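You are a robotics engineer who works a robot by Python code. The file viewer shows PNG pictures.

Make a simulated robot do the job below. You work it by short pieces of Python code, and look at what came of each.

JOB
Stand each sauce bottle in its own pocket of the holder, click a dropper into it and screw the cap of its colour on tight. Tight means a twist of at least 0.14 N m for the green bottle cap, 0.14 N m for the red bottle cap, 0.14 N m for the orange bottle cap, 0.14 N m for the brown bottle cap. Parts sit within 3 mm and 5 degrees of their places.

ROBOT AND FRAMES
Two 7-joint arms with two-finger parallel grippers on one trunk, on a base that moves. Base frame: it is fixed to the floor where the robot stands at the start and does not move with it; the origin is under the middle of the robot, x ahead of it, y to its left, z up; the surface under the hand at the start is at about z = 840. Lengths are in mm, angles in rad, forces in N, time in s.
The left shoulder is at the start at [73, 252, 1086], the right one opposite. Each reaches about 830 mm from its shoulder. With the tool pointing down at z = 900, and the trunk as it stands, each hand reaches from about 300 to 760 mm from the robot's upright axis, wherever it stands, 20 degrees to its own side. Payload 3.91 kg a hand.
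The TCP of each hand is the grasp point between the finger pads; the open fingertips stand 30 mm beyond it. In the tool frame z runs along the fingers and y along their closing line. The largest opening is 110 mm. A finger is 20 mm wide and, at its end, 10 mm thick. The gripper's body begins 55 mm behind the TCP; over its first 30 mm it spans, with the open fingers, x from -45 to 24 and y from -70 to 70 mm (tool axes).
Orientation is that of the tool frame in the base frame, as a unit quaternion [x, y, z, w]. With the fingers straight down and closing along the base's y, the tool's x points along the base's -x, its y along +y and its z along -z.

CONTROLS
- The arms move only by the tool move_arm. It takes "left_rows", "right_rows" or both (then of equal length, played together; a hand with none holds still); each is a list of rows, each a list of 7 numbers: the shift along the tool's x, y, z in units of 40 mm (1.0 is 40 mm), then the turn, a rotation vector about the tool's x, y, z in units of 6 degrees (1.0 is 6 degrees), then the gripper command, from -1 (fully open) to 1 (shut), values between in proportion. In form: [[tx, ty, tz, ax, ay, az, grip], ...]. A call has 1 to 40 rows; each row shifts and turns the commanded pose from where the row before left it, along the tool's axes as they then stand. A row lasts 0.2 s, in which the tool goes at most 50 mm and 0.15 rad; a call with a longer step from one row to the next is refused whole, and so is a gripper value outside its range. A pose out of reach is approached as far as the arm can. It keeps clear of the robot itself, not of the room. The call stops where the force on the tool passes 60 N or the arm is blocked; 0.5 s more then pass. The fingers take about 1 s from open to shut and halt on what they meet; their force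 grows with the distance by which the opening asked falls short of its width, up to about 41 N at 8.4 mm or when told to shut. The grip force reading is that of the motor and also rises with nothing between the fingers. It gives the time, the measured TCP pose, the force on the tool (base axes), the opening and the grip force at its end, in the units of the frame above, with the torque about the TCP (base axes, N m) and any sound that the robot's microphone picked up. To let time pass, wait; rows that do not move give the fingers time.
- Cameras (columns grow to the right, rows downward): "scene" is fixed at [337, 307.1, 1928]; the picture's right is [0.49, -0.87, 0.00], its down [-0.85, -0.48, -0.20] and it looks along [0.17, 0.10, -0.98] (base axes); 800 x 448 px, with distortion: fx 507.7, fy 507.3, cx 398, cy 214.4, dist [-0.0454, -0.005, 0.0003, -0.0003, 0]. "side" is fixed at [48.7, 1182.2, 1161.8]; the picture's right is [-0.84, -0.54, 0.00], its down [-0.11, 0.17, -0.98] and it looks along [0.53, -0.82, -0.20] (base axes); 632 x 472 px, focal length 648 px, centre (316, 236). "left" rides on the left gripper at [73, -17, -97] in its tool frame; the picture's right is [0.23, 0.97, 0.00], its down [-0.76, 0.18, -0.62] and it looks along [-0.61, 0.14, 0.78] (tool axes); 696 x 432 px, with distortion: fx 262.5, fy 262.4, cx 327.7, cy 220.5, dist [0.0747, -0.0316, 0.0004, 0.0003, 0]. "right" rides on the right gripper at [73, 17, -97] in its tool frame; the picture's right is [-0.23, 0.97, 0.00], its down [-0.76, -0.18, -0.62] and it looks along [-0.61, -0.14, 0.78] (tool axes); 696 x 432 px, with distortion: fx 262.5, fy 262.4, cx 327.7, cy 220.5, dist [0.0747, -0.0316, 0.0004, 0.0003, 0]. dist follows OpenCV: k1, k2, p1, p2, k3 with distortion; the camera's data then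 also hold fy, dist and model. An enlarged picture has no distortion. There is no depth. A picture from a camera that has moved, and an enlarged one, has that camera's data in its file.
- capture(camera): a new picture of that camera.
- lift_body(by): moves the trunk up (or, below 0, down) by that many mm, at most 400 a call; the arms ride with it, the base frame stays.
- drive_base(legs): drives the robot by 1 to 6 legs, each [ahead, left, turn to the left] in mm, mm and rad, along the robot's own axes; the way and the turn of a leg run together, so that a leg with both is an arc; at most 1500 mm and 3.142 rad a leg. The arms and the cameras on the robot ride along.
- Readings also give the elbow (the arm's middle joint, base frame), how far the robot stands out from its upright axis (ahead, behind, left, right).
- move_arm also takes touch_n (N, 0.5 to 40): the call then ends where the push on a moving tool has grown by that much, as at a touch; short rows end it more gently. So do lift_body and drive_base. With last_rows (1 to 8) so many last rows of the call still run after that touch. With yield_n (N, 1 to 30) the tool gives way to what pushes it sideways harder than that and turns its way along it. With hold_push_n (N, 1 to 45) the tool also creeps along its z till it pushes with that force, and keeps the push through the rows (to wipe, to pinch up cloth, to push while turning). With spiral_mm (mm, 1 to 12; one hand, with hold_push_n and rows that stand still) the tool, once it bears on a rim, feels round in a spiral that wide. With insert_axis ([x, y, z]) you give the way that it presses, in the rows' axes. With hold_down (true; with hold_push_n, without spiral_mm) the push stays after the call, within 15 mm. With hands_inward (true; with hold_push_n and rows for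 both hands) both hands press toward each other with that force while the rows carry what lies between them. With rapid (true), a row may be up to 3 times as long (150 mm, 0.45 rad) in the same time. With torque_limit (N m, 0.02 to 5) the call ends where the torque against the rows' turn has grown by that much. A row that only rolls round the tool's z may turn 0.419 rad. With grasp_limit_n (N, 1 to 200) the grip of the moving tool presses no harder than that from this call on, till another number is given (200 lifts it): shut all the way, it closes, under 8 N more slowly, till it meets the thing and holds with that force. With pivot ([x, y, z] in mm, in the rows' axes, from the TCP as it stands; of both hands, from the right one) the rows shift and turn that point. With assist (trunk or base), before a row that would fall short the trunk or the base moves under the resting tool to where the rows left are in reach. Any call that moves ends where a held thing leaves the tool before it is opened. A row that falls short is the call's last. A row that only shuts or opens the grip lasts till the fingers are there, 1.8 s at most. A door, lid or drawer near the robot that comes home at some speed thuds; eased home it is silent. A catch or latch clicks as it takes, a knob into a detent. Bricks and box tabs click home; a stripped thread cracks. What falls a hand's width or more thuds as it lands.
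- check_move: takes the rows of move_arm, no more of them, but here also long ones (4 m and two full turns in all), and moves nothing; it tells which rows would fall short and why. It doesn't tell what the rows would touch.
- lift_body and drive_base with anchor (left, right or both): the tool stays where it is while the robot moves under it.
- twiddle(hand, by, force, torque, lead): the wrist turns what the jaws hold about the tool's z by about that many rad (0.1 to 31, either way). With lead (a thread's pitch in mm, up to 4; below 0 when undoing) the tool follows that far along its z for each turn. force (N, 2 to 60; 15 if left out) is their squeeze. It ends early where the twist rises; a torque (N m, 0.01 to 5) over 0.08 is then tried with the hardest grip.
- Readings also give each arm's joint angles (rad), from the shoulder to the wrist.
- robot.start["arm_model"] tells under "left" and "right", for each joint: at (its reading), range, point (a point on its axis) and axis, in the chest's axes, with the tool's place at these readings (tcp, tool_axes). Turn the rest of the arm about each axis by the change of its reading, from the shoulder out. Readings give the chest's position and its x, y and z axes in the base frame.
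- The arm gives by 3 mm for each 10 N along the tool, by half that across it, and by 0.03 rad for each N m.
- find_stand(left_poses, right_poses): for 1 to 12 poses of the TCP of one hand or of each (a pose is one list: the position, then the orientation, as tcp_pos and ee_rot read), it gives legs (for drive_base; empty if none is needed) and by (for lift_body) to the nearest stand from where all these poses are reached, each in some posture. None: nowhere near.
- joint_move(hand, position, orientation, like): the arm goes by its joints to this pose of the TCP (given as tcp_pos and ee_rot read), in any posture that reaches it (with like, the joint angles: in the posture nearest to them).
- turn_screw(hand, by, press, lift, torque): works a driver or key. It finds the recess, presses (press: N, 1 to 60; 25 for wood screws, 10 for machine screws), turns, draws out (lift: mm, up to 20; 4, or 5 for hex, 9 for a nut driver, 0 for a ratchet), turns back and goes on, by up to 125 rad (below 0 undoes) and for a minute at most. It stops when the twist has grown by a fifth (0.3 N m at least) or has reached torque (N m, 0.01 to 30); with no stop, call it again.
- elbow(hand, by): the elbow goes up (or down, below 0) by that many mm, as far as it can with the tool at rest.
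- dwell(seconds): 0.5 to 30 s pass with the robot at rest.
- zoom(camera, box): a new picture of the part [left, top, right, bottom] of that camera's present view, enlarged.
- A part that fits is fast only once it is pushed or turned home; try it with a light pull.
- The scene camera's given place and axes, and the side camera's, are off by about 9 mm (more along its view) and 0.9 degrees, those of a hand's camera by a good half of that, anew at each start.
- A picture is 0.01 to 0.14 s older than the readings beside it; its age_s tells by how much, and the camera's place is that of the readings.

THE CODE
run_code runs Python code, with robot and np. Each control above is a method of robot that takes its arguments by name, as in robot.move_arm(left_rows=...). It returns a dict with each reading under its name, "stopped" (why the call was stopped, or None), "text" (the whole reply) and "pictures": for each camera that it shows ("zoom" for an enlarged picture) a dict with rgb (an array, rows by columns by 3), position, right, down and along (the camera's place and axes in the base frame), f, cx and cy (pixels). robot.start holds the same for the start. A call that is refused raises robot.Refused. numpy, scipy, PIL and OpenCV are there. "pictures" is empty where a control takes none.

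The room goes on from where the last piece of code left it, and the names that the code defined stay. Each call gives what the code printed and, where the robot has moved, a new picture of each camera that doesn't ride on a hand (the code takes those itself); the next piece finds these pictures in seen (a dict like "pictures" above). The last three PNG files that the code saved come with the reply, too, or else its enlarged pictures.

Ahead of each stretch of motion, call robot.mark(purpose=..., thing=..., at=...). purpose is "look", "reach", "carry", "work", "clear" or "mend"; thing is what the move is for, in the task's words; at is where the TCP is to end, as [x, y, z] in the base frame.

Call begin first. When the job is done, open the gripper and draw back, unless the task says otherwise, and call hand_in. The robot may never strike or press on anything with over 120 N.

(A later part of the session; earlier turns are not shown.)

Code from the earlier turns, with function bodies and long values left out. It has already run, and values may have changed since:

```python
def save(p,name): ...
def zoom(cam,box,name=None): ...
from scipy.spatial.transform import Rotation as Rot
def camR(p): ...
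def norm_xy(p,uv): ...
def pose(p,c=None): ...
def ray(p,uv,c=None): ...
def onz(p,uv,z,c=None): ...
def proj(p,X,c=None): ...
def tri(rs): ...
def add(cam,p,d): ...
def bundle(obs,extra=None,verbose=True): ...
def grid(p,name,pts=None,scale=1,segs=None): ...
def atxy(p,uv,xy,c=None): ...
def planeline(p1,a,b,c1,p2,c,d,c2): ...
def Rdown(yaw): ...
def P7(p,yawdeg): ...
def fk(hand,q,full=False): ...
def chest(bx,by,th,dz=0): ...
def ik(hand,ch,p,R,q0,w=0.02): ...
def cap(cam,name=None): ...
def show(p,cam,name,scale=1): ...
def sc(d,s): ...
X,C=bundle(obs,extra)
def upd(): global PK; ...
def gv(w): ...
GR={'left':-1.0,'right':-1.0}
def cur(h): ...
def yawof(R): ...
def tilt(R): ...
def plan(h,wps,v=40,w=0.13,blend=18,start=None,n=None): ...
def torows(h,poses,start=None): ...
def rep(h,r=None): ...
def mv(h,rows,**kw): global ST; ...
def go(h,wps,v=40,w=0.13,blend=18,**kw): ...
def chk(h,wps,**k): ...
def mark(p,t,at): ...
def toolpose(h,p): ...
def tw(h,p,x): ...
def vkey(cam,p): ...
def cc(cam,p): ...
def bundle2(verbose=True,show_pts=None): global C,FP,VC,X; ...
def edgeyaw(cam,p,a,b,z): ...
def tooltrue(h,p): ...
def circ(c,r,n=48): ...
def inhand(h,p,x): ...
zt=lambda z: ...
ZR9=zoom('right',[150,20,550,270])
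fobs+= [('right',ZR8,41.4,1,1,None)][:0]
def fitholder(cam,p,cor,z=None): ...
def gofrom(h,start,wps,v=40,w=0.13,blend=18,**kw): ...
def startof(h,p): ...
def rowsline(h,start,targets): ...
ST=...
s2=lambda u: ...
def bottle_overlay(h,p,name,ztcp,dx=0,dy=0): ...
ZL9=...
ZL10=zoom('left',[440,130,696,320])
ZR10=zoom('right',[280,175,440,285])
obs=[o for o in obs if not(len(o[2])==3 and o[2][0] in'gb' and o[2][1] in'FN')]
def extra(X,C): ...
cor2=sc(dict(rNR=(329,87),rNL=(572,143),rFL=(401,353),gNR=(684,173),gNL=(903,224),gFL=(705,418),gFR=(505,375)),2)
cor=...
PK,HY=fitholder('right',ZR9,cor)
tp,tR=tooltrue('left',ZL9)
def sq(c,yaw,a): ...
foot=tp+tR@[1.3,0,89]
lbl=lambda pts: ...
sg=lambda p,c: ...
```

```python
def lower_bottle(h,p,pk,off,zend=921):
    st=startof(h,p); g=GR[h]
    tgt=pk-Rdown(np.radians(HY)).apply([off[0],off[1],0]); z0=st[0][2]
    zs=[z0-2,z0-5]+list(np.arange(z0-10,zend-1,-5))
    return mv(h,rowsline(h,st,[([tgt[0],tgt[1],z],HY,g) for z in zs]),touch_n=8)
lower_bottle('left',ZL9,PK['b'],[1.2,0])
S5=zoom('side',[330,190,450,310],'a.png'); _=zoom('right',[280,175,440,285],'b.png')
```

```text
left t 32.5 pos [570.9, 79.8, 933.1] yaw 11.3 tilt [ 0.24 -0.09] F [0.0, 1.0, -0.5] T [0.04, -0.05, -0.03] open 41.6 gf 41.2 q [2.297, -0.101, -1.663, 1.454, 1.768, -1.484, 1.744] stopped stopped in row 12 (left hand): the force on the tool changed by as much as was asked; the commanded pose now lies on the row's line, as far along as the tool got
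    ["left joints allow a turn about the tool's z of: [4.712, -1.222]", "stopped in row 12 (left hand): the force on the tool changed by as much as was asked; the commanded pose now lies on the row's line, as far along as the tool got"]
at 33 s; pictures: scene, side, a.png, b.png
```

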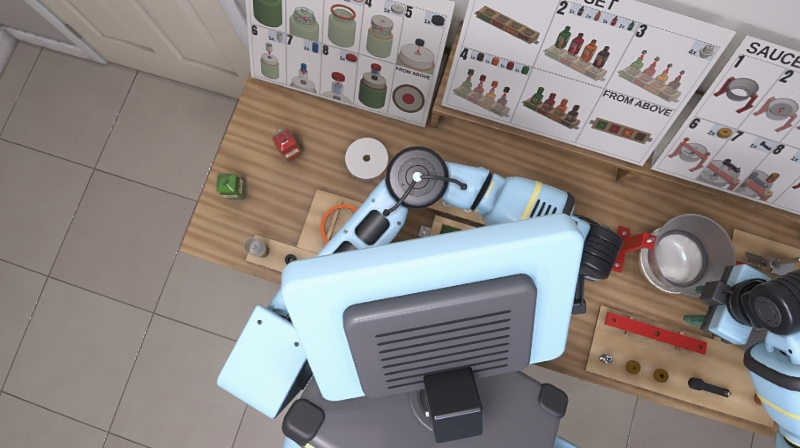

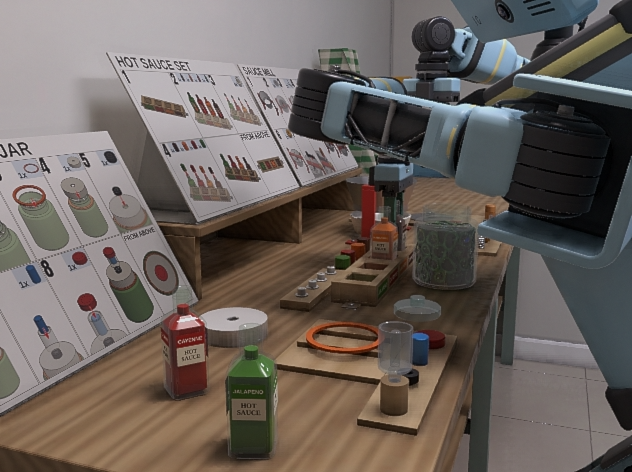

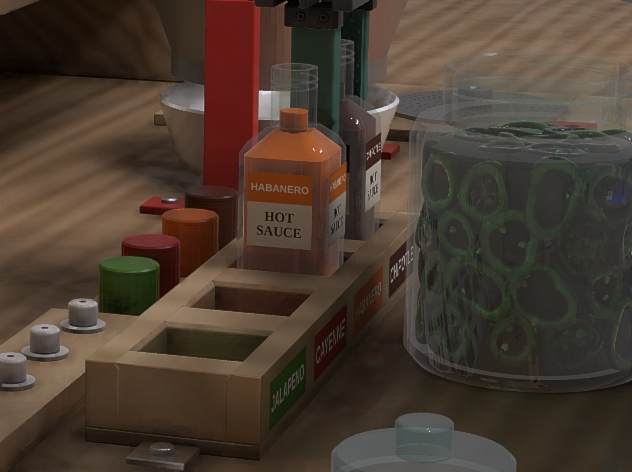

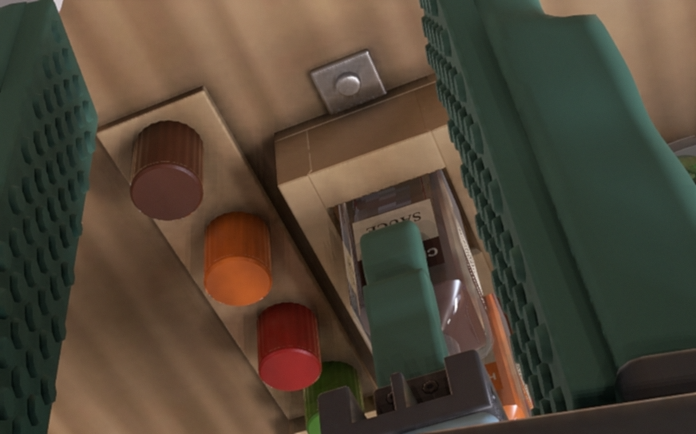

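```python
def release_and_go(h,wps,wopen,v=44,blend=12,w=0.13):
    GR[h]=gv(wopen)
    rows=[[0,0,0,0,0,0,gv(wopen)]]+torows(h,plan(h,wps,v=v,blend=blend,w=w))
    t=robot.check_move(**{h+'_rows':rows})['text']
    if 'every row' not in t: print(t); return
    return mv(h,rows)
p0=cur('left')[0]; b=X['sr']; yr=-28.6
mark('clear','brown sauce bottle',[p0[0],p0[1],1020])
W=[([p0[0],p0[1],1026],HY,gv(54)),([560,300,1036],0,gv(58)),([b[0]+2,b[1]-20,1030],yr,gv(58)),([b[0],b[1],1000],yr,gv(58))]
GR['left']=gv(54)
rows=[[0,0,0,0,0,0,gv(54)]]+torows('left',plan('left',W,v=44,blend=12))
print(robot.check_move(left_rows=rows)['text'])
mark('reach','red sauce bottle',[b[0],b[1],926])
mv('left',rows)
ZL11=zoom('left',[215,70,475,240]); show(ZL11,'left','a.png',2); L4=cap('left','b.png')
```

```text
every row is in reach
left t 37.7 pos [526.5, 692.3, 998.3] yaw -28.4 tilt [-0.17 -0.19] F [-0.7, 0.2, -0.2] T [0.03, 0.03, 0.0] open 58.3 gf 0.1 q [2.243, 1.553, -1.381, 1.944, 1.698, -1.871, -0.079] stopped None
    ["left joints allow a turn about the tool's z of: [2.793, -2.967]"]
a.png [('lid', (1.7, 390.0)), ('sb', (637.2, 407.8)), ('sr', (323.5, 265.0))]
at 38 s; pictures: scene, side, a.png, b.png
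```

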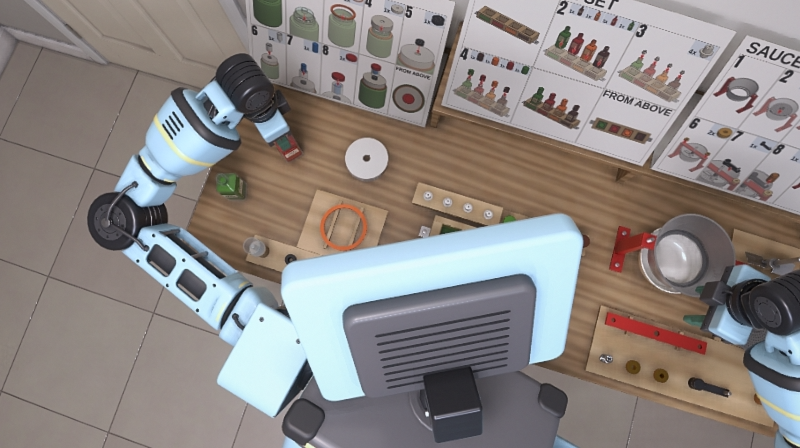

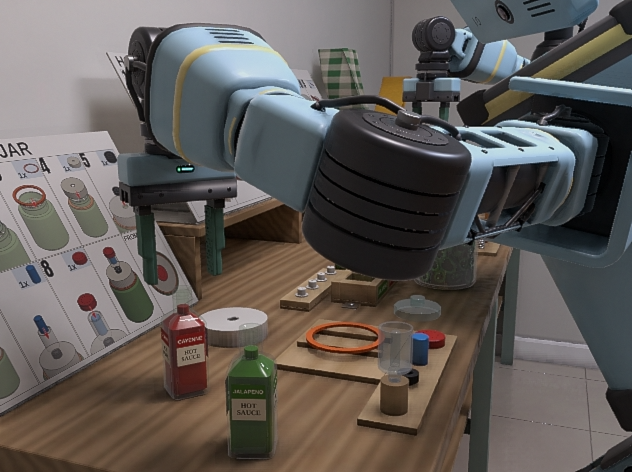

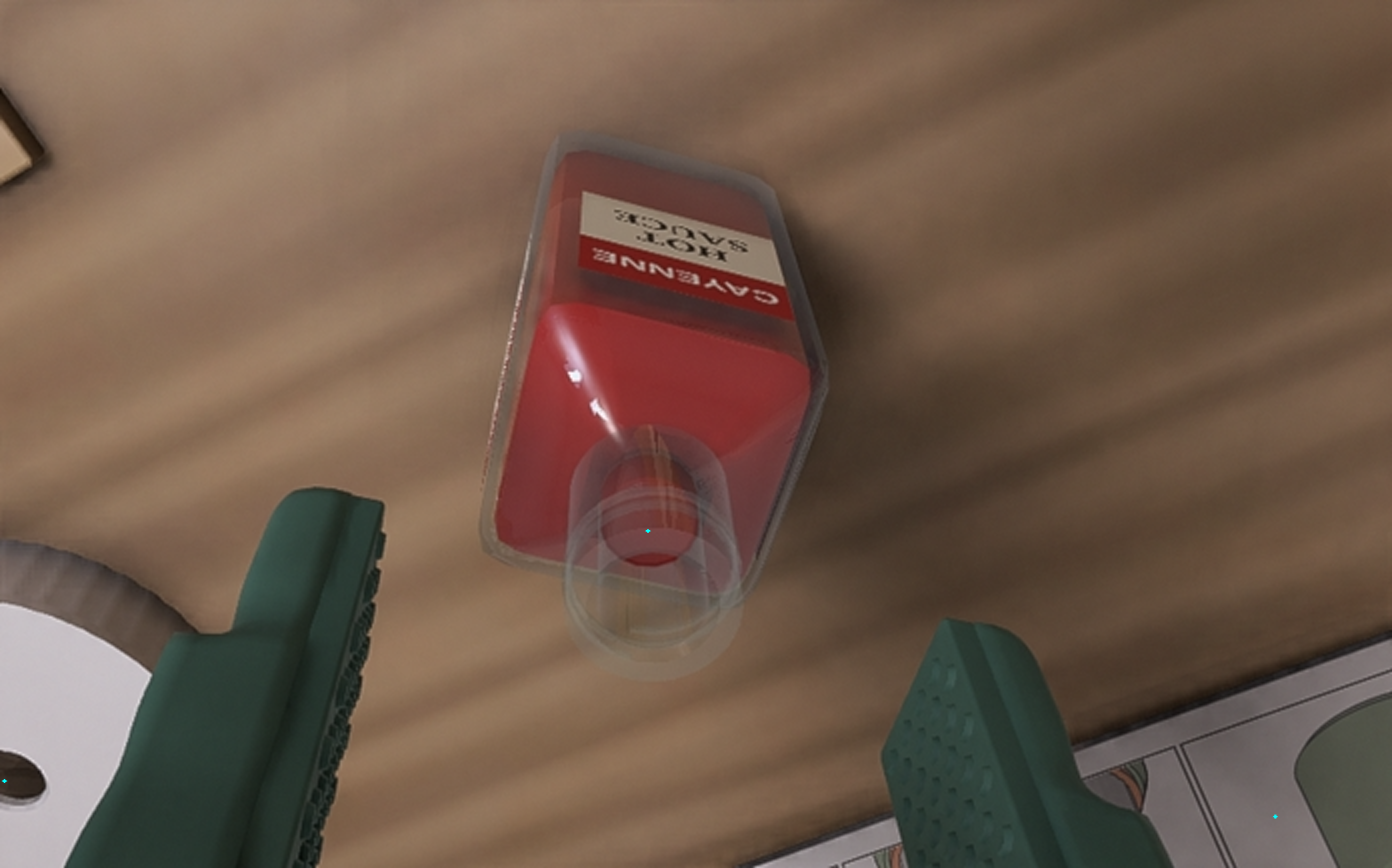

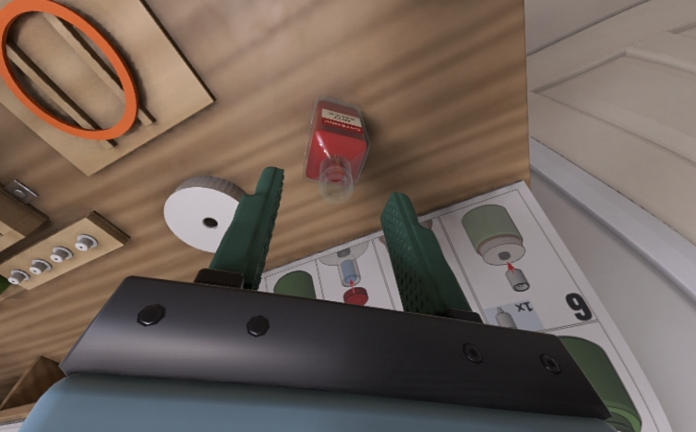

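```python
add('left',ZL11,sc(dict(sr=(650,524),lid=(8,777)),2))
fobs+=[('left',ZL11,58.3,1,-1,s2((384,502))),('left',ZL11,58.3,1,1,s2((946,617))),('left',ZL11,58.3,-1,1,s2((881,752)))]
bundle2(show_pts=['sr','sg','lid'])
print('red',edgeyaw('left',ZL11,s2((583,191)),s2((771,240)),879),edgeyaw('left',ZL11,s2((581,266)),s2((793,321)),910))
st=startof('left',ZL11); b=X['sr']; print(st[0])
gofrom('left',st,[([b[0],b[1],975],yr,gv(57)),([b[0],b[1],926],yr,gv(57))],v=25,blend=6)
mv('left',[[0,0,0,0,0,0,gv(28)]])
ZL12=zoom('left',[215,110,475,310]); tp,tR=tooltrue('left',ZL12); print(tp); bottle_overlay('left',ZL12,'a.png',tp[2])
```

```text
scene [-2.58  4.3  -1.42] [-0.09  0.02  0.21]
side [0.08 0.95 2.44] [-0.55  0.49  0.28]
left [-4.38 -7.2  -2.76] [-0.25  0.09 -0.11]
right [-3.16  0.07  9.12] [0.03 0.06 0.17]
finger [ 9.71  1.05 29.68] cost 55.24247956997628 345
left [ 327.5  443.3 1279.6] [-0.12  0.11 -0.11] [0.01 0.04 0.04]
left [ 453.5  711.7 1095.1] [-0.11  0.34 -0.05] [-0.04 -0.04  0.  ]
left [ 464.3  641.7 1279.5] [-0.27  0.08  0.55] [-0.09  0.04 -0.23]
left [ 498.5   48.6 1072.2] [-0.02  1.97  0.68] [-0.04 -0.06  0.03]
left [ 522.2  778.9 1125. ] [ 0.53 -0.07 -0.18] [ 0.01  0.02 -0.  ]
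right [ 356.4   76.2 1228.9] [-0.68 -0.02 -0.81] [ 0.01 -0.01 -0.05]
right [ 477.7  155.1 1074.7] [-0.42 -0.02  0.54] [-0.02 -0.1  -0.02]
right [ 491.3  272.5 1230.5] [ 0.36 -0.14 -0.34] [ 0.04  0.04 -0.02]
right [ 573.7 -204.9 1184.6] [0.34 0.06 0.11] [-0.01  0.11 -0.02]
right [ 679.3   86.  1097.7] [ 0.18 -1.1   0.02] [0.04 0.01 0.01]
sr [528.89 691.15 937.72] [('sc', 2.5), ('si', 1.0), ('le', 0.5), ('le', 0.1), ('le', 0.4)]
sg [392.29 747.03 937.71] [('sc', 0.6), ('si', 0.2), ('le', 0.9)]
lid [592.28 532.23 863.45] [('sc', 1.2), ('si', 0.5), ('le', 0.3), ('le', 0.8), ('ri', 0.7), ('le', 1.0), ('le', 0.2), ('le', 0.3)]
fing res [[-0.1, 0.9], [1.0, -0.7], [0.4, 0.2], [0.1, 0.2], [-0.3, 1.5], [-0.9, -0.3], [-0.6, -1.7], [-0.8, -1.3], [-0.9, -1.0], [-0.2, 0.1], [1.5, -1.8], [0.4, -0.4], [-0.6, 0.1], [0.3, 1.4]]
red 60.81920518907387 60.43078437698677
[525.71 691.49 998.19]
left t 39.1 pos [528.9, 689.6, 925.6] yaw -28.4 tilt [-0.28 -0.17] F [0.6, 0.8, 0.5] T [0.01, 0.0, -0.03] open 58.0 gf 0.0 q [2.1, 1.587, -1.463, 1.984, 1.614, -1.663, -0.089] stopped None
    ["left joints allow a turn about the tool's z of: [2.793, -2.967]"]
left t 39.7 pos [528.9, 689.5, 925.8] yaw -28.5 tilt [0.25 0.05] F [0.3, 0.8, 1.0] T [-0.02, -0.03, -0.01] open 41.8 gf 40.9 q [2.1, 1.59, -1.461, 1.991, 1.609, -1.658, -0.087] stopped None
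    ["left joints allow a turn about the tool's z of: [2.793, -2.967]"]
[528.43 691.73 925.42]
at 40 s; pictures: scene, side, a.png
```

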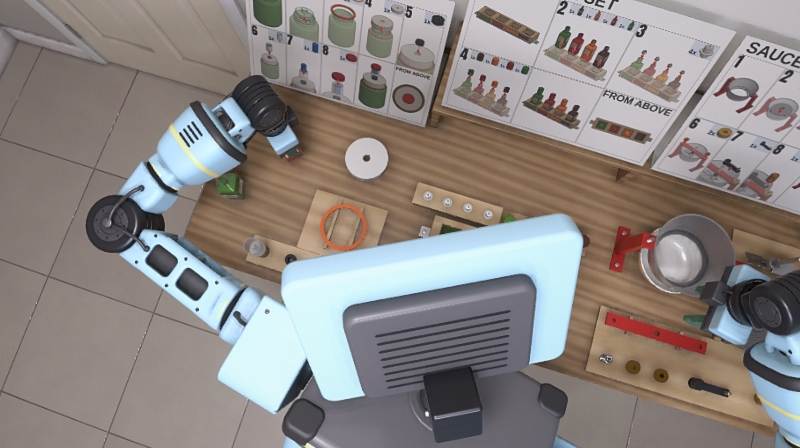

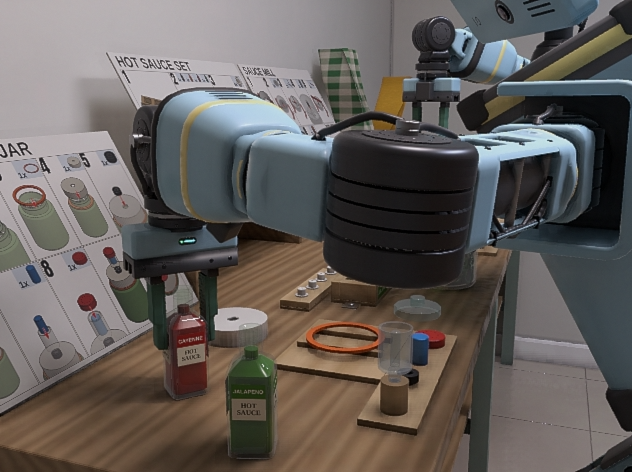

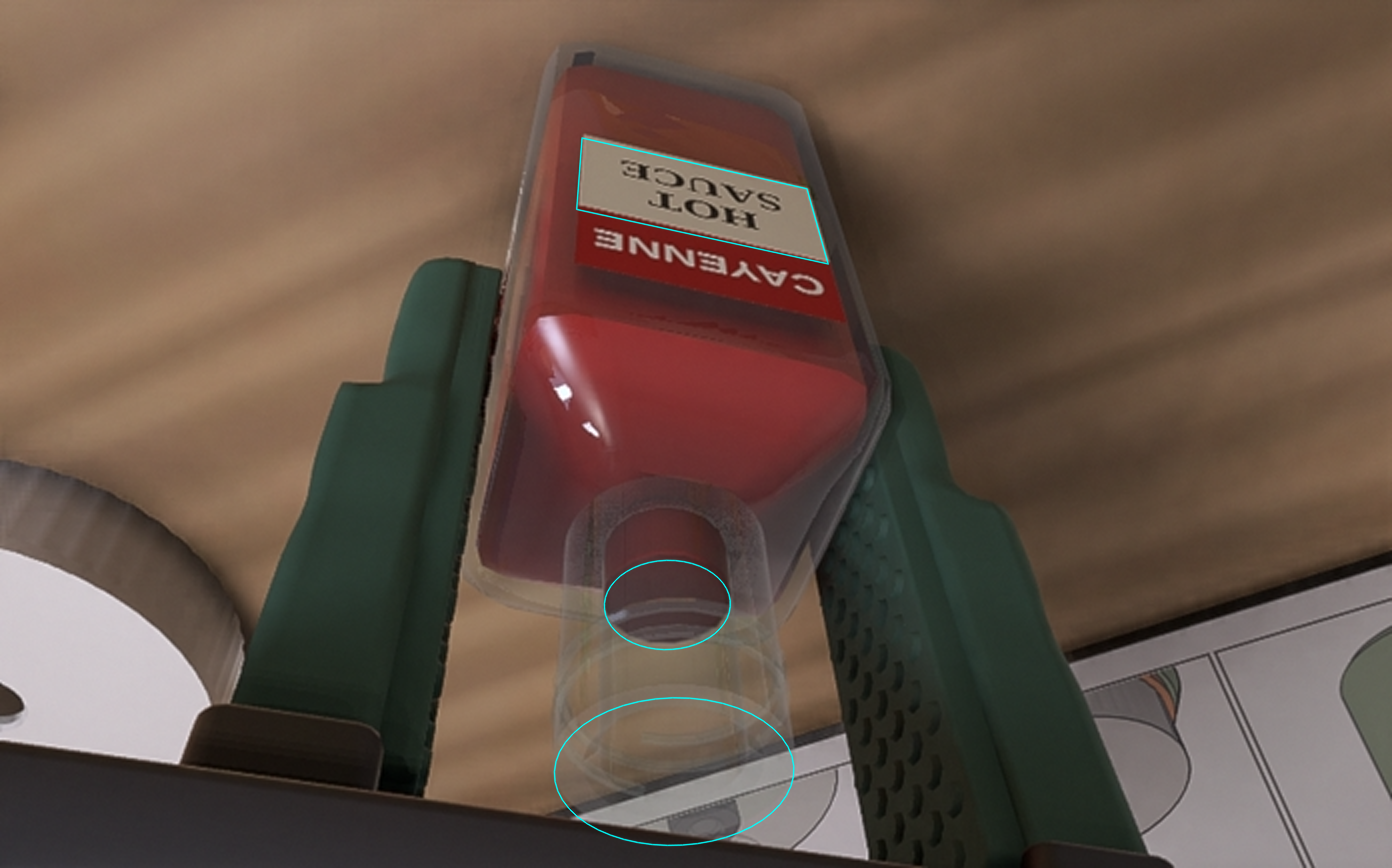

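```python
def carry_bottle(k,name,y0):
    g=GR['left']; pk=PK[k]; p0=cur('left')[0]
    W=[([p0[0]+2,p0[1]-4,998],y0,g),([(p0[0]+pk[0])/2+5,(p0[1]+pk[1])/2,1008],(y0+HY)/2,g),([pk[0]-2,pk[1]+14,1004],HY,g),([pk[0]+.5,pk[1],977],HY,g)]
    rows=torows('left',plan('left',W,v=42,blend=13)); t=robot.check_move(left_rows=rows)['text']; print(t)
    if 'every row' in t:
        mark('carry',name,[pk[0],pk[1],932]); mv('left',rows)
carry_bottle('r','red sauce bottle',yr)
ZL13=zoom('left',[170,50,530,275])
def pockets(p,cam): return [proj(p,sq(PK[k],HY,23.7),cc(cam,p)) for k in'grob']
grid(ZL13,'a.png',scale=2,segs=pockets(ZL13,'left'),pts=proj(ZL13,np.array([X[k] for k in('d1','d2','d3','d4','cg','cr','co')]),C['left']))
print(proj(ZL13,np.array([X[k] for k in('d1','d2','d3','d4','cg','cr','co')]),C['left'])*2+.5)
```

```text
every row is in reach
left t 43.8 pos [539.7, 222.8, 978.1] yaw 11.5 tilt [-0.22 -0.14] F [-0.1, 0.0, -2.6] T [-0.03, 0.02, 0.0] open 41.5 gf 41.2 q [2.344, 0.34, -1.559, 1.951, 1.813, -1.571, 1.819] stopped None
    ["left joints allow a turn about the tool's z of: [4.712, -1.222]"]
[[1069.06  721.64]
 [ 915.01  690.68]
 [ 748.19  664.94]
 [ 573.39  629.08]
 [ 385.83  586.82]
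 [ 184.16  564.73]
 [ -90.61  507.84]]
at 44 s; pictures: scene, side, a.png
```

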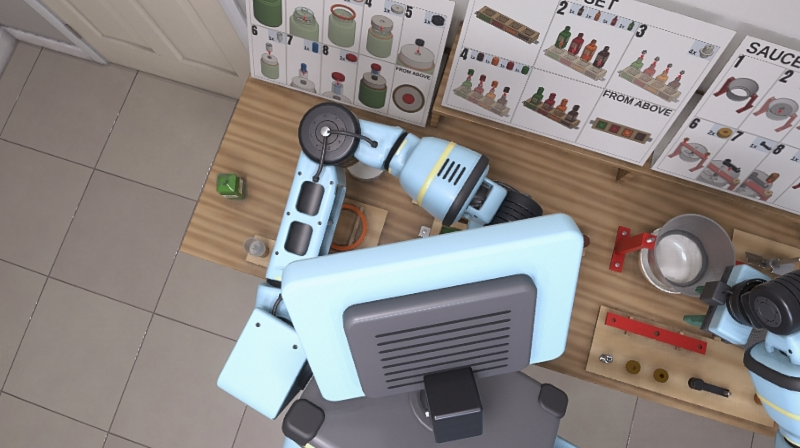

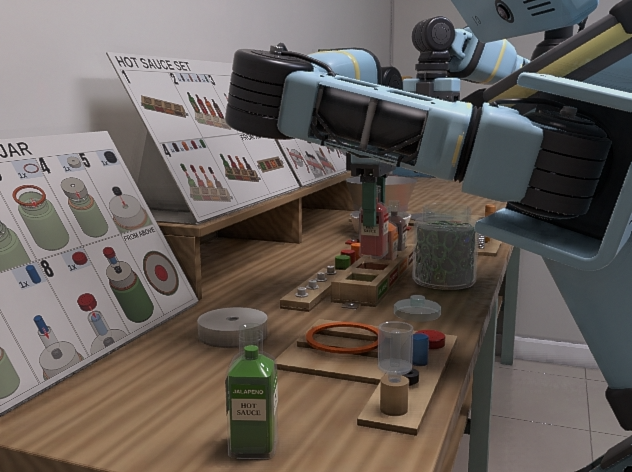

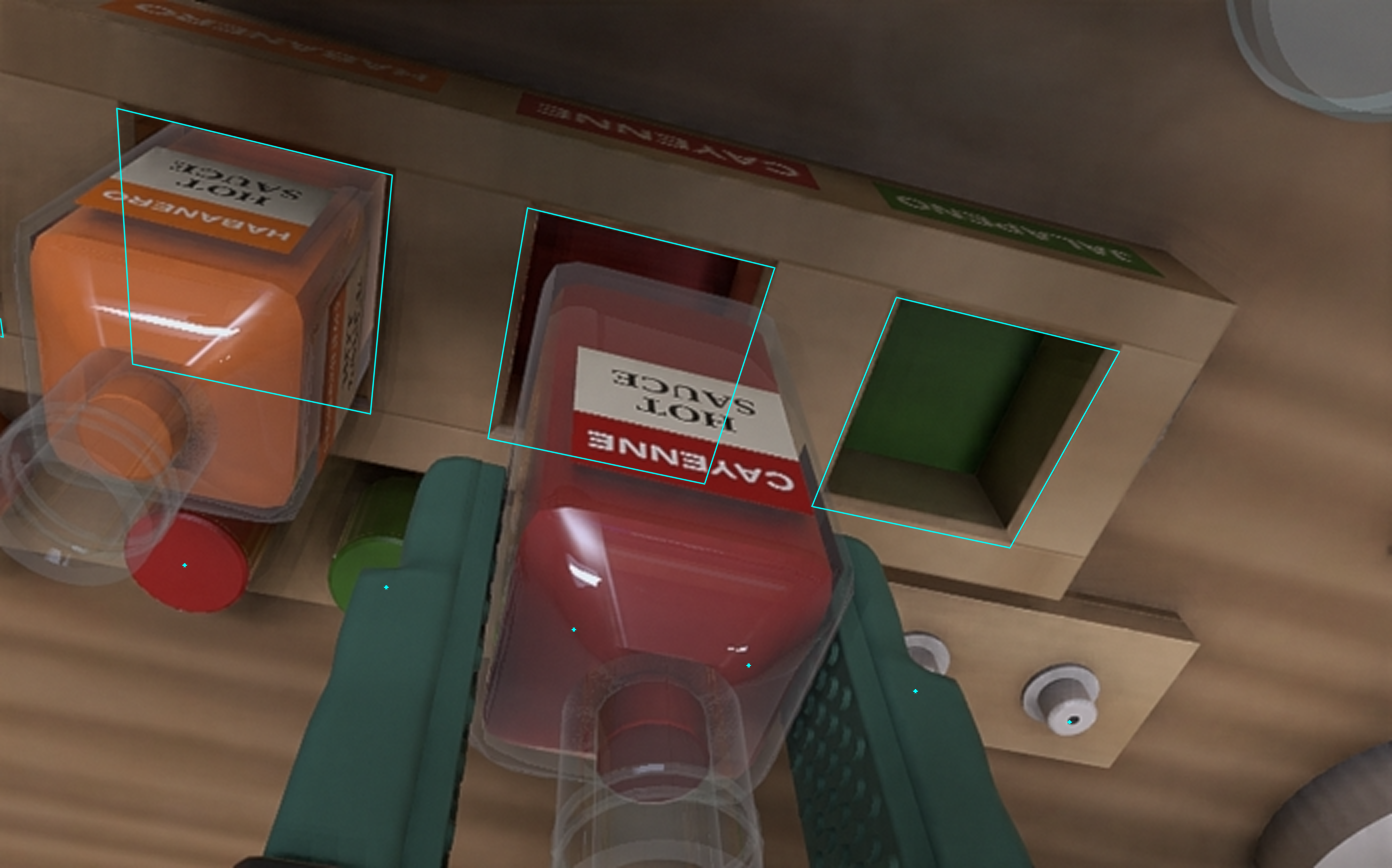

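```python
add('left',ZL13,sc(dict(d1=(1073,719),cr=(188,561),hNL=(1236,303),hFL=(1060,598)),2))
bundle2(verbose=False)
PKr,_=fitholder('left',ZL13,sc(dict(oNR=(117,102),oNL=(395,169),rNR=(531,203),rNL=(780,262),gNR=(901,292),gNL=(1124,346),gFL=(1014,545),rFR=(490,436)),2))
print(PKr['r'],PK['r'],startof('left',ZL13)[0])
lower_bottle('left',ZL13,PKr['r'],[0.3,0])
S5=zoom('side',[330,190,450,310],'a.png')
```

```text
holder [547.14 186.18] 11.651483615893005 [72.24 23.89] res 0.27723566487713924
[539.85 221.56 874.26] [539.92 221.37 874.53] [538.83 223.42 977.95]
left t 46.8 pos [541.7, 221.0, 932.0] yaw 11.5 tilt [-0.33 -0.15] F [-0.6, -1.2, -0.9] T [-0.05, 0.09, 0.02] open 41.5 gf 40.6 q [2.262, 0.332, -1.616, 1.965, 1.712, -1.518, 1.833] stopped stopped in row 12 (left hand): the force on the tool changed by as much as was asked; the commanded pose now lies on the row's line, as far along as the tool got
    ["left joints allow a turn about the tool's z of: [4.712, -1.222]", "stopped in row 12 (left hand): the force on the tool changed by as much as was asked; the commanded pose now lies on the row's line, as far along as the tool got"]
at 47 s; pictures: scene, side, a.png
```

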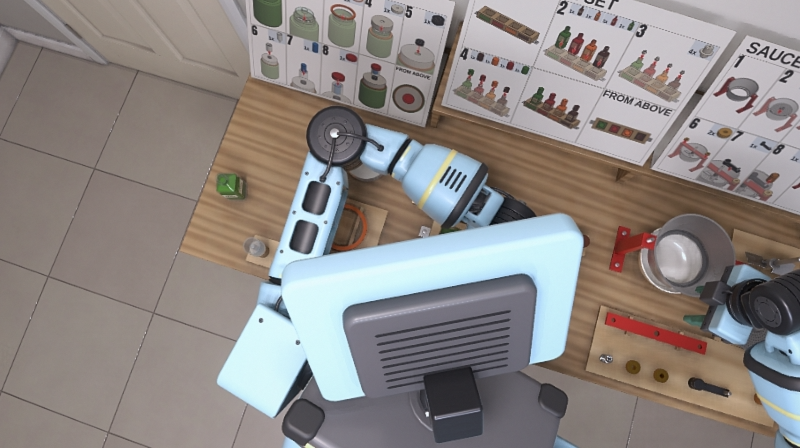

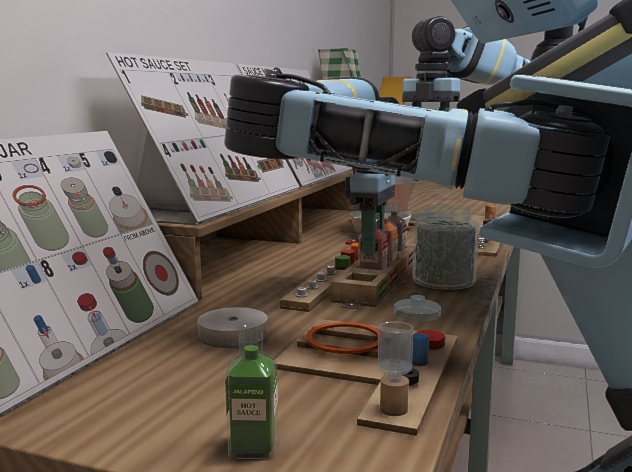

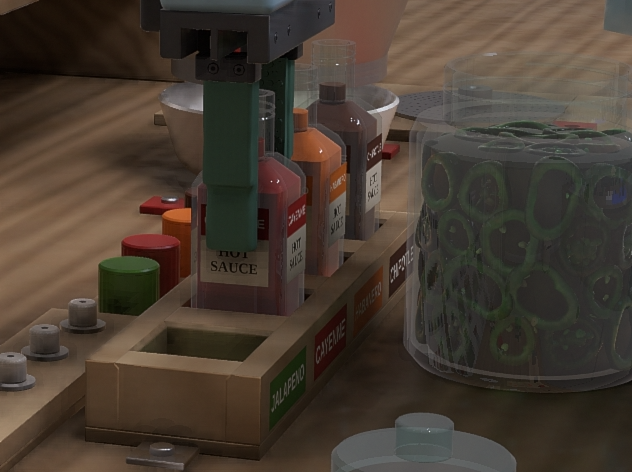

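```python
p0=cur('left')[0]; b=X['sg']; yg=30.5
W=[([p0[0],p0[1],1022],HY,gv(54)),([500,480,1030],18,gv(58)),([b[0]+8,b[1]-18,1026],yg,gv(58)),([b[0],b[1],1000],yg,gv(58))]
mark('clear','red sauce bottle',[p0[0],p0[1],932]); mv('left',[[0,0,0,0,0,0,gv(54)]])
rows=torows('left',plan('left',W,v=44,blend=12)); t=robot.check_move(left_rows=rows)['text']; print(t)
if 'every row' in t:
    mark('reach','green sauce bottle',[b[0],b[1],926]); mv('left',rows); print(ST['left_elbow'])
    ZL14=zoom('left',[215,70,475,240]); show(ZL14,'left','a.png',2)
```

```text
left t 47.3 pos [543.1, 221.3, 931.9] yaw 11.6 tilt [-0.02  0.23] F [-0.8, 0.4, 0.9] T [0.02, -0.01, -0.02] open 53.7 gf 0.0 q [2.265, 0.332, -1.618, 1.965, 1.707, -1.522, 1.836] stopped None
    ["left joints allow a turn about the tool's z of: [4.712, -1.222]"]
every row is in reach
left t 51.8 pos [390.1, 746.4, 1000.2] yaw 30.5 tilt [-0.19 -0.17] F [0.4, 0.5, -0.8] T [-0.02, -0.01, 0.0] open 57.4 gf 0.0 q [2.08, 2.016, -1.201, 2.136, 1.773, -1.855, 0.693] stopped None
    ["left joints allow a turn about the tool's z of: [3.665, -2.269]"]
[93.6, 765.7, 1099.4]
a.png [('sg', (312.7, 262.0))]
at 52 s; pictures: scene, side, a.png
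```

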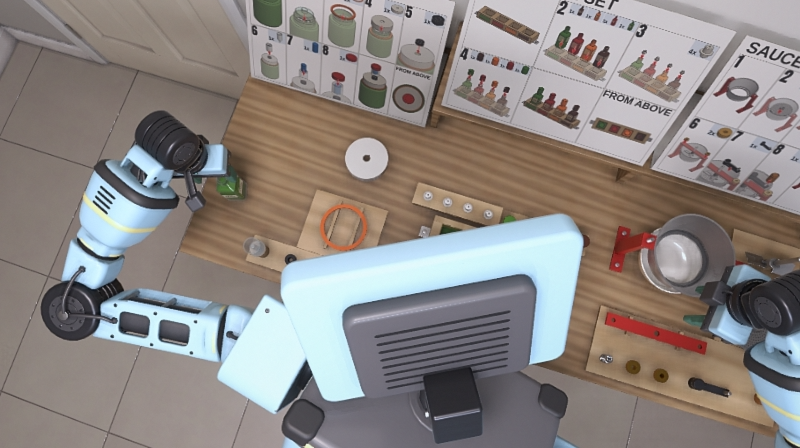

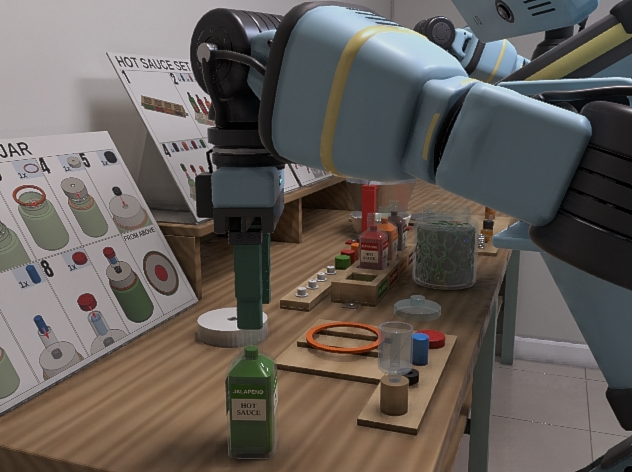

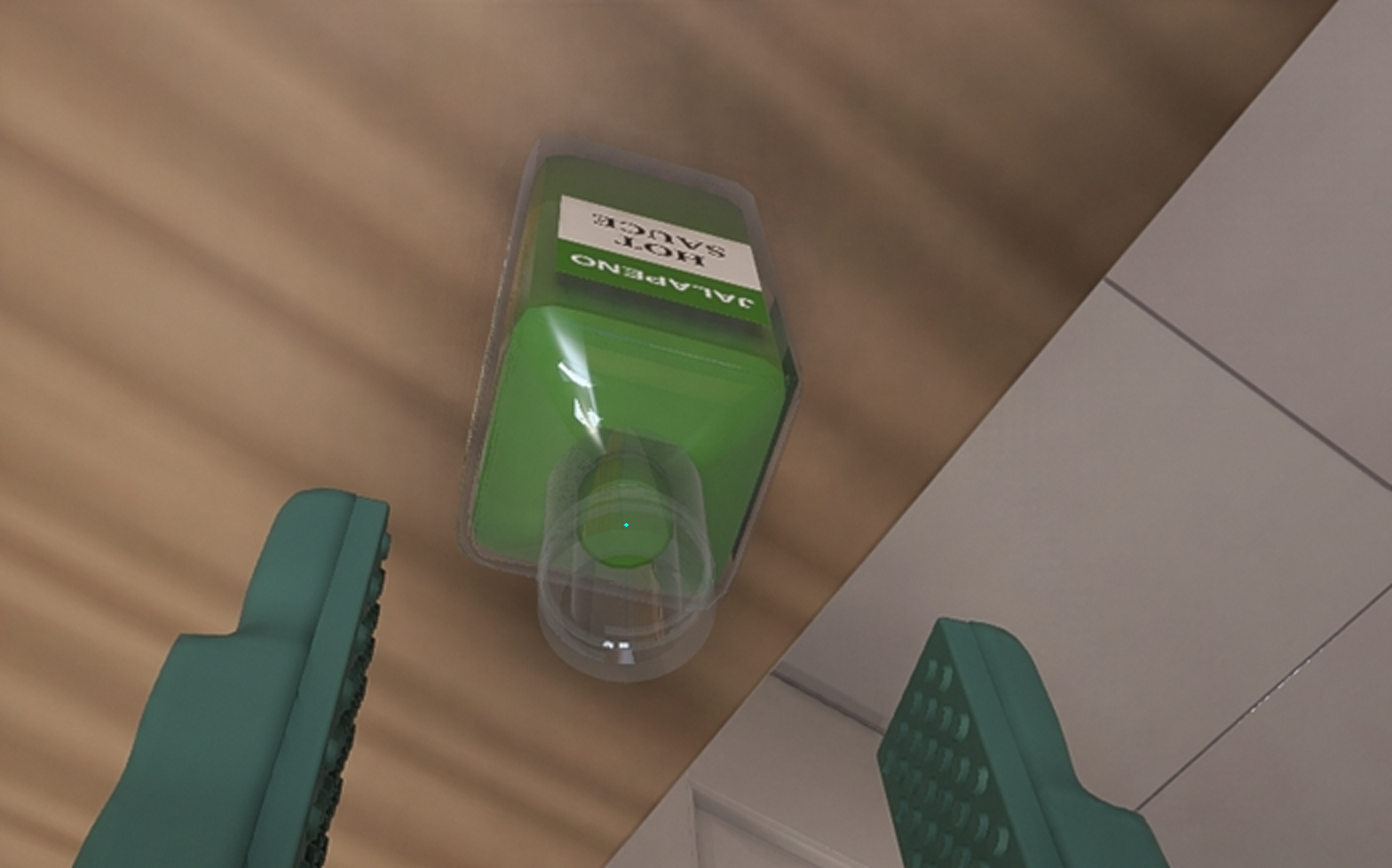

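```python
add('left',ZL14,sc(dict(sg=(625,527)),2)); bundle2(verbose=False)
print('green',edgeyaw('left',ZL14,s2((562,195)),s2((749,246)),879),edgeyaw('left',ZL14,s2((559,238)),s2((761,291)),899.5))
st=startof('left',ZL14); b=X['sg']; print(st[0],b)
gofrom('left',st,[([b[0],b[1],975],yg,gv(57)),([b[0],b[1],926],yg,gv(57))],v=25,blend=6)
mv('left',[[0,0,0,0,0,0,gv(28)]])
ZL15=zoom('left',[215,110,475,310]); tp,tR=tooltrue('left',ZL15); print(tp); bottle_overlay('left',ZL15,'a.png',tp[2])
```

```text
green 29.044735975364617 29.317818822634877
[387.57 746.01 999.98] [392.33 747.13 937.64]
left t 53.1 pos [396.1, 748.0, 925.5] yaw 30.4 tilt [0.3 0.2] F [0.3, 0.5, 0.5] T [0.01, 0.02, 0.01] open 57.4 gf 0.2 q [1.967, 2.054, -1.375, 2.18, 1.662, -1.585, 0.672] stopped None
    ["left joints allow a turn about the tool's z of: [3.665, -2.269]"]
left t 53.7 pos [396.1, 748.0, 925.7] yaw 30.4 tilt [0.3 0.2] F [0.8, 0.7, -0.2] T [0.02, -0.04, 0.03] open 41.7 gf 41.3 q [1.967, 2.054, -1.375, 2.18, 1.662, -1.585, 0.67] stopped None
    ["left joints allow a turn about the tool's z of: [3.665, -2.269]"]
[394.17 746.53 925.98]
at 54 s; pictures: scene, side, a.png
```

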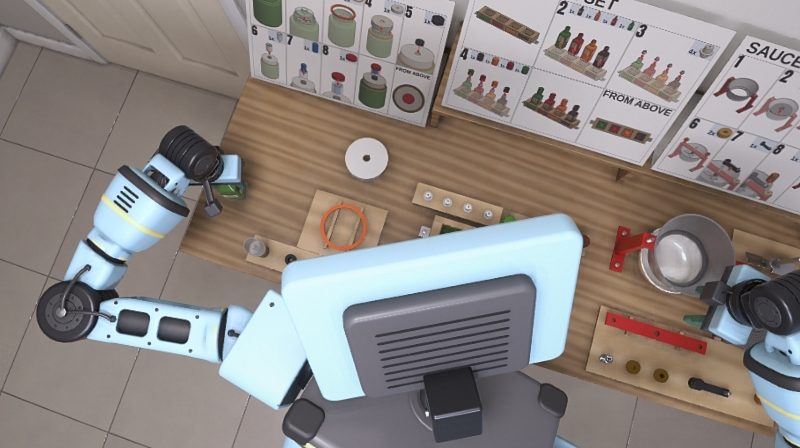

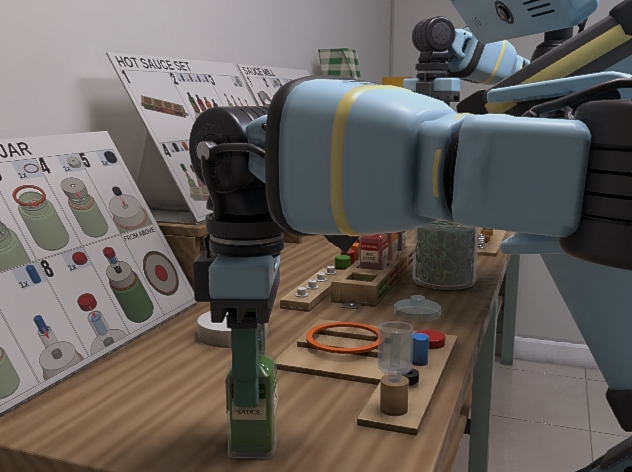

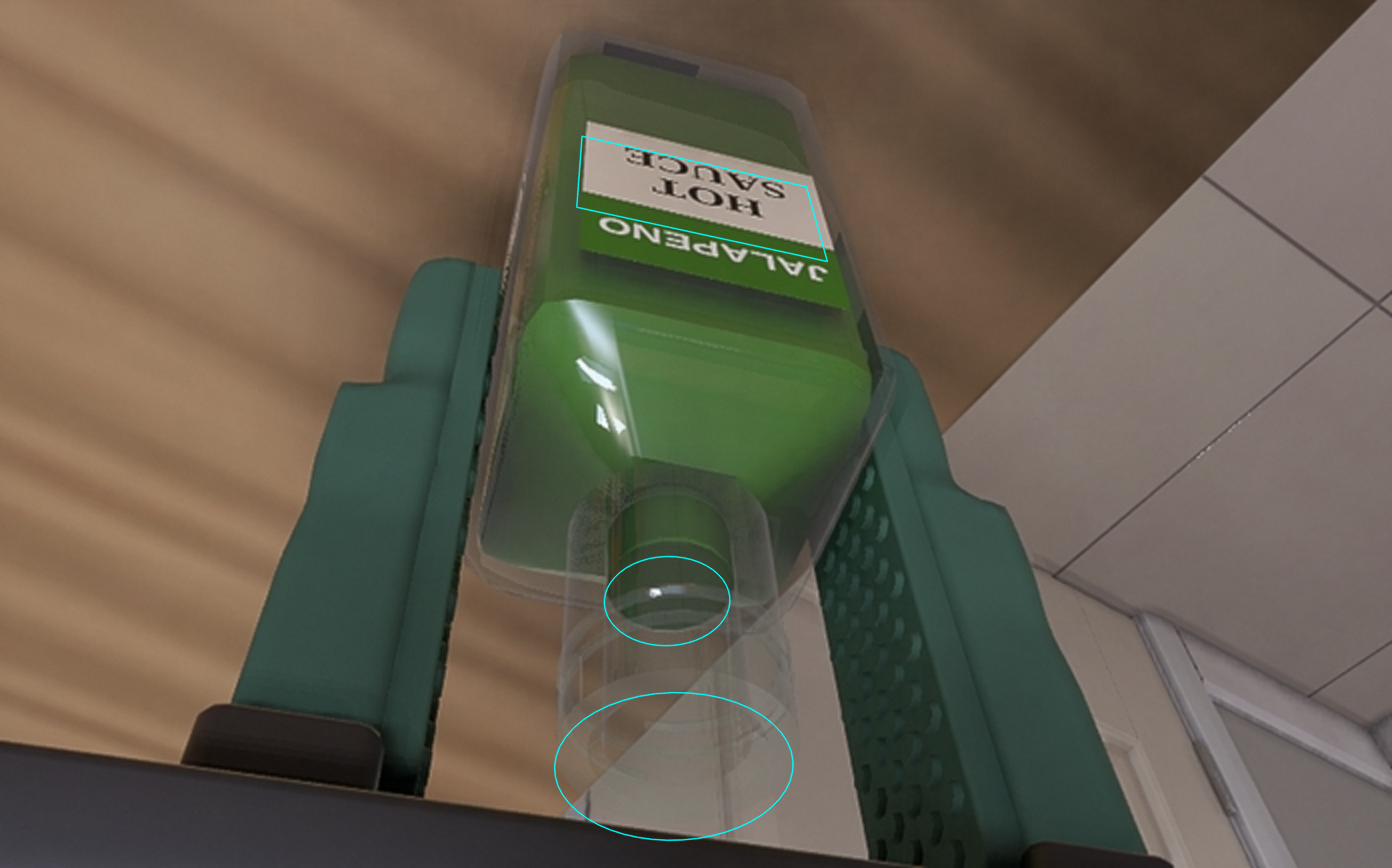

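```python
carry_bottle('g','green sauce bottle',yg)
ZL16=zoom('left',[140,40,500,265])
ks=('d1','d2','d3','d4','cg','hNL','hFL','tab')
grid(ZL16,'a.png',scale=2,segs=pockets(ZL16,'left'),pts=proj(ZL16,np.array([X[k] for k in ks]),C['left']))
print(dict(zip(ks,np.round(proj(ZL16,np.array([X[k] for k in ks]),C['left'])*2+.5).tolist())))
```

```text
every row is in reach
left t 57.8 pos [528.1, 293.3, 977.3] yaw 12.3 tilt [-0.14  0.22] F [0.9, 0.6, -2.1] T [-0.01, 0.02, -0.01] open 41.4 gf 41.5 q [2.19, 0.539, -1.367, 2.128, 1.759, -1.745, 1.829] stopped None
    ["left joints allow a turn about the tool's z of: [4.712, -1.222]"]
{'d1': [927.0, 711.0], 'd2': [760.0, 677.0], 'd3': [579.0, 648.0], 'd4': [387.0, 608.0], 'cg': [168.0, 558.0], 'hNL': [1005.0, 254.0], 'hFL': [880.0, 579.0], 'tab': [965.0, 389.0]}
at 58 s; pictures: scene, side, a.png
```

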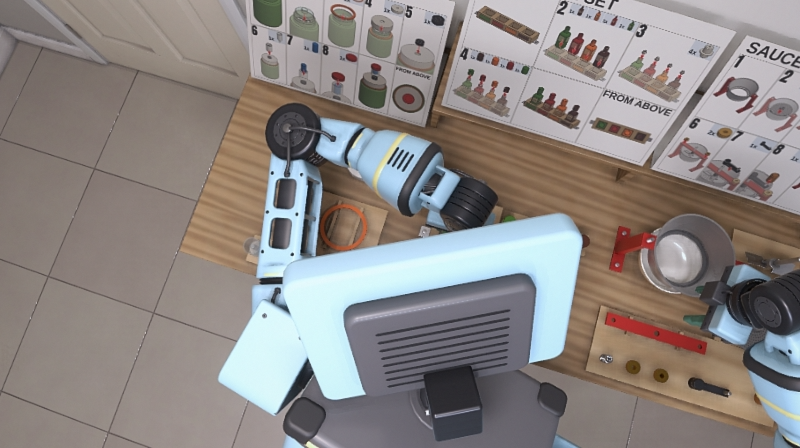

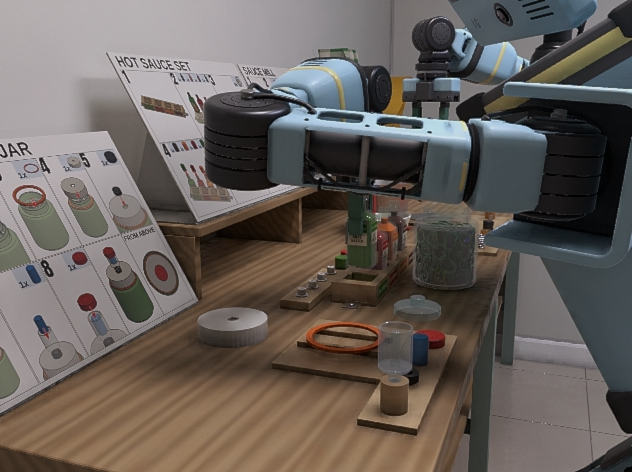

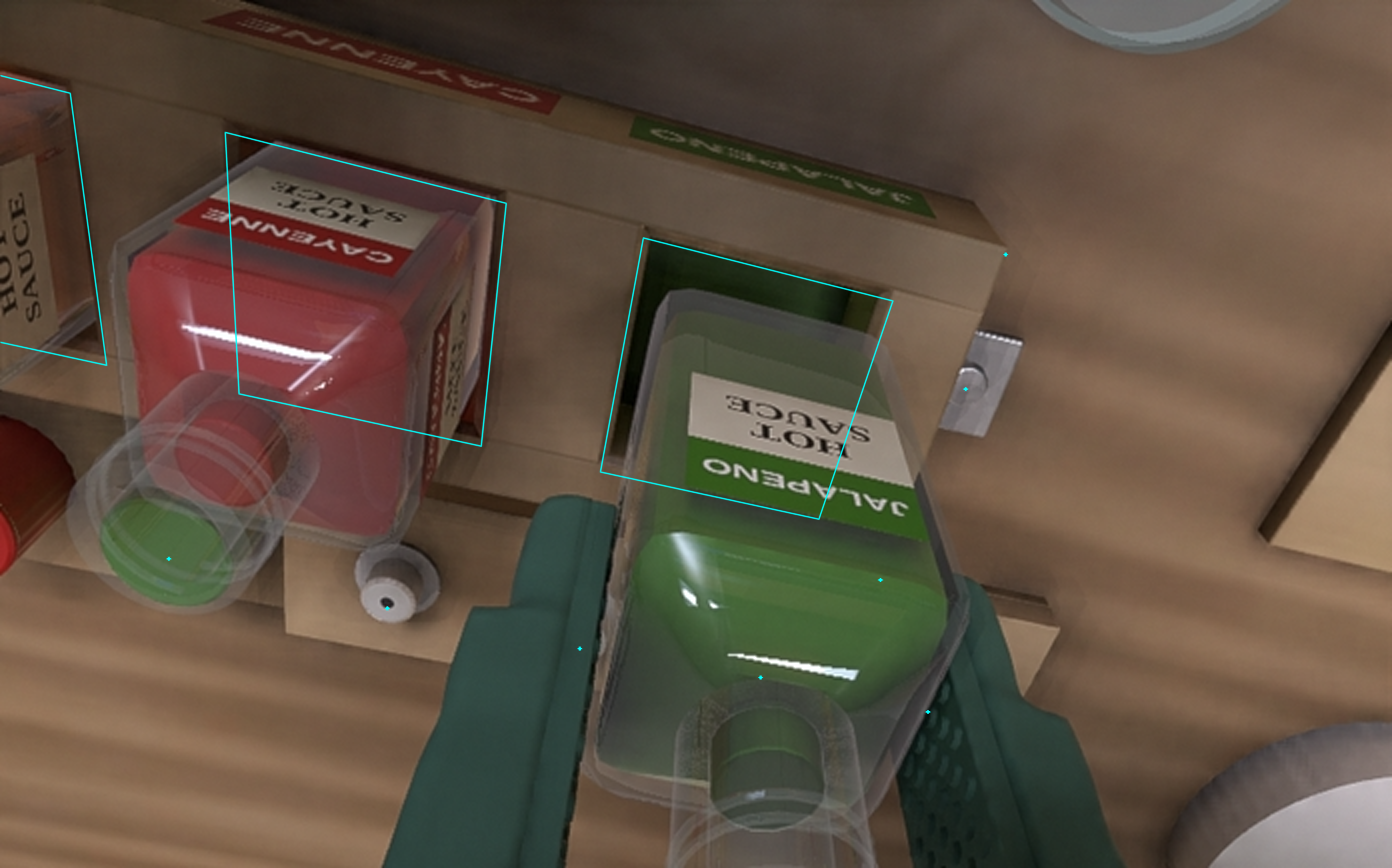

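```python
add('left',ZL16,sc(dict(d4=(387,602),cg=(166,552),hNL=(1006,246),tab=(967,383)),2))
bundle2(verbose=False)
PKg,_=fitholder('left',ZL16,sc(dict(oNL=(70,80),rNR=(224,119),rNL=(507,192),gNR=(644,226),gNL=(895,291),gFR=(600,463),rFL=(481,436)),2))
print(PKg['g'],PK['g'],startof('left',ZL16)[0])
lower_bottle('left',ZL16,PKg['g'],[1.3,0])
S5=zoom('side',[320,190,440,310],'a.png')
ZL17=zoom('left',[100,130,560,330]); grid(ZL17,'b.png',scale=2)
```

```text
holder [546.34 186.01] 11.575694354268474 [71.95 23.74] res 0.13851708074366798
[524.68 291.75 874.15] [525.34 291.87 874.53] [526.17 293.53 976.55]
left t 60.7 pos [526.6, 290.2, 932.3] yaw 11.7 tilt [ 0.25 -0.2 ] F [-0.6, -0.5, -1.7] T [0.01, 0.01, -0.03] open 41.4 gf 41.0 q [2.105, 0.548, -1.422, 2.161, 1.639, -1.691, 1.826] stopped stopped in row 12 (left hand): the force on the tool changed by as much as was asked; the commanded pose now lies on the row's line, as far along as the tool got
    ["left joints allow a turn about the tool's z of: [4.712, -1.222]", "stopped in row 12 (left hand): the force on the tool changed by as much as was asked; the commanded pose now lies on the row's line, as far along as the tool got"]
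at 61 s; pictures: scene, side, a.png, b.png
```

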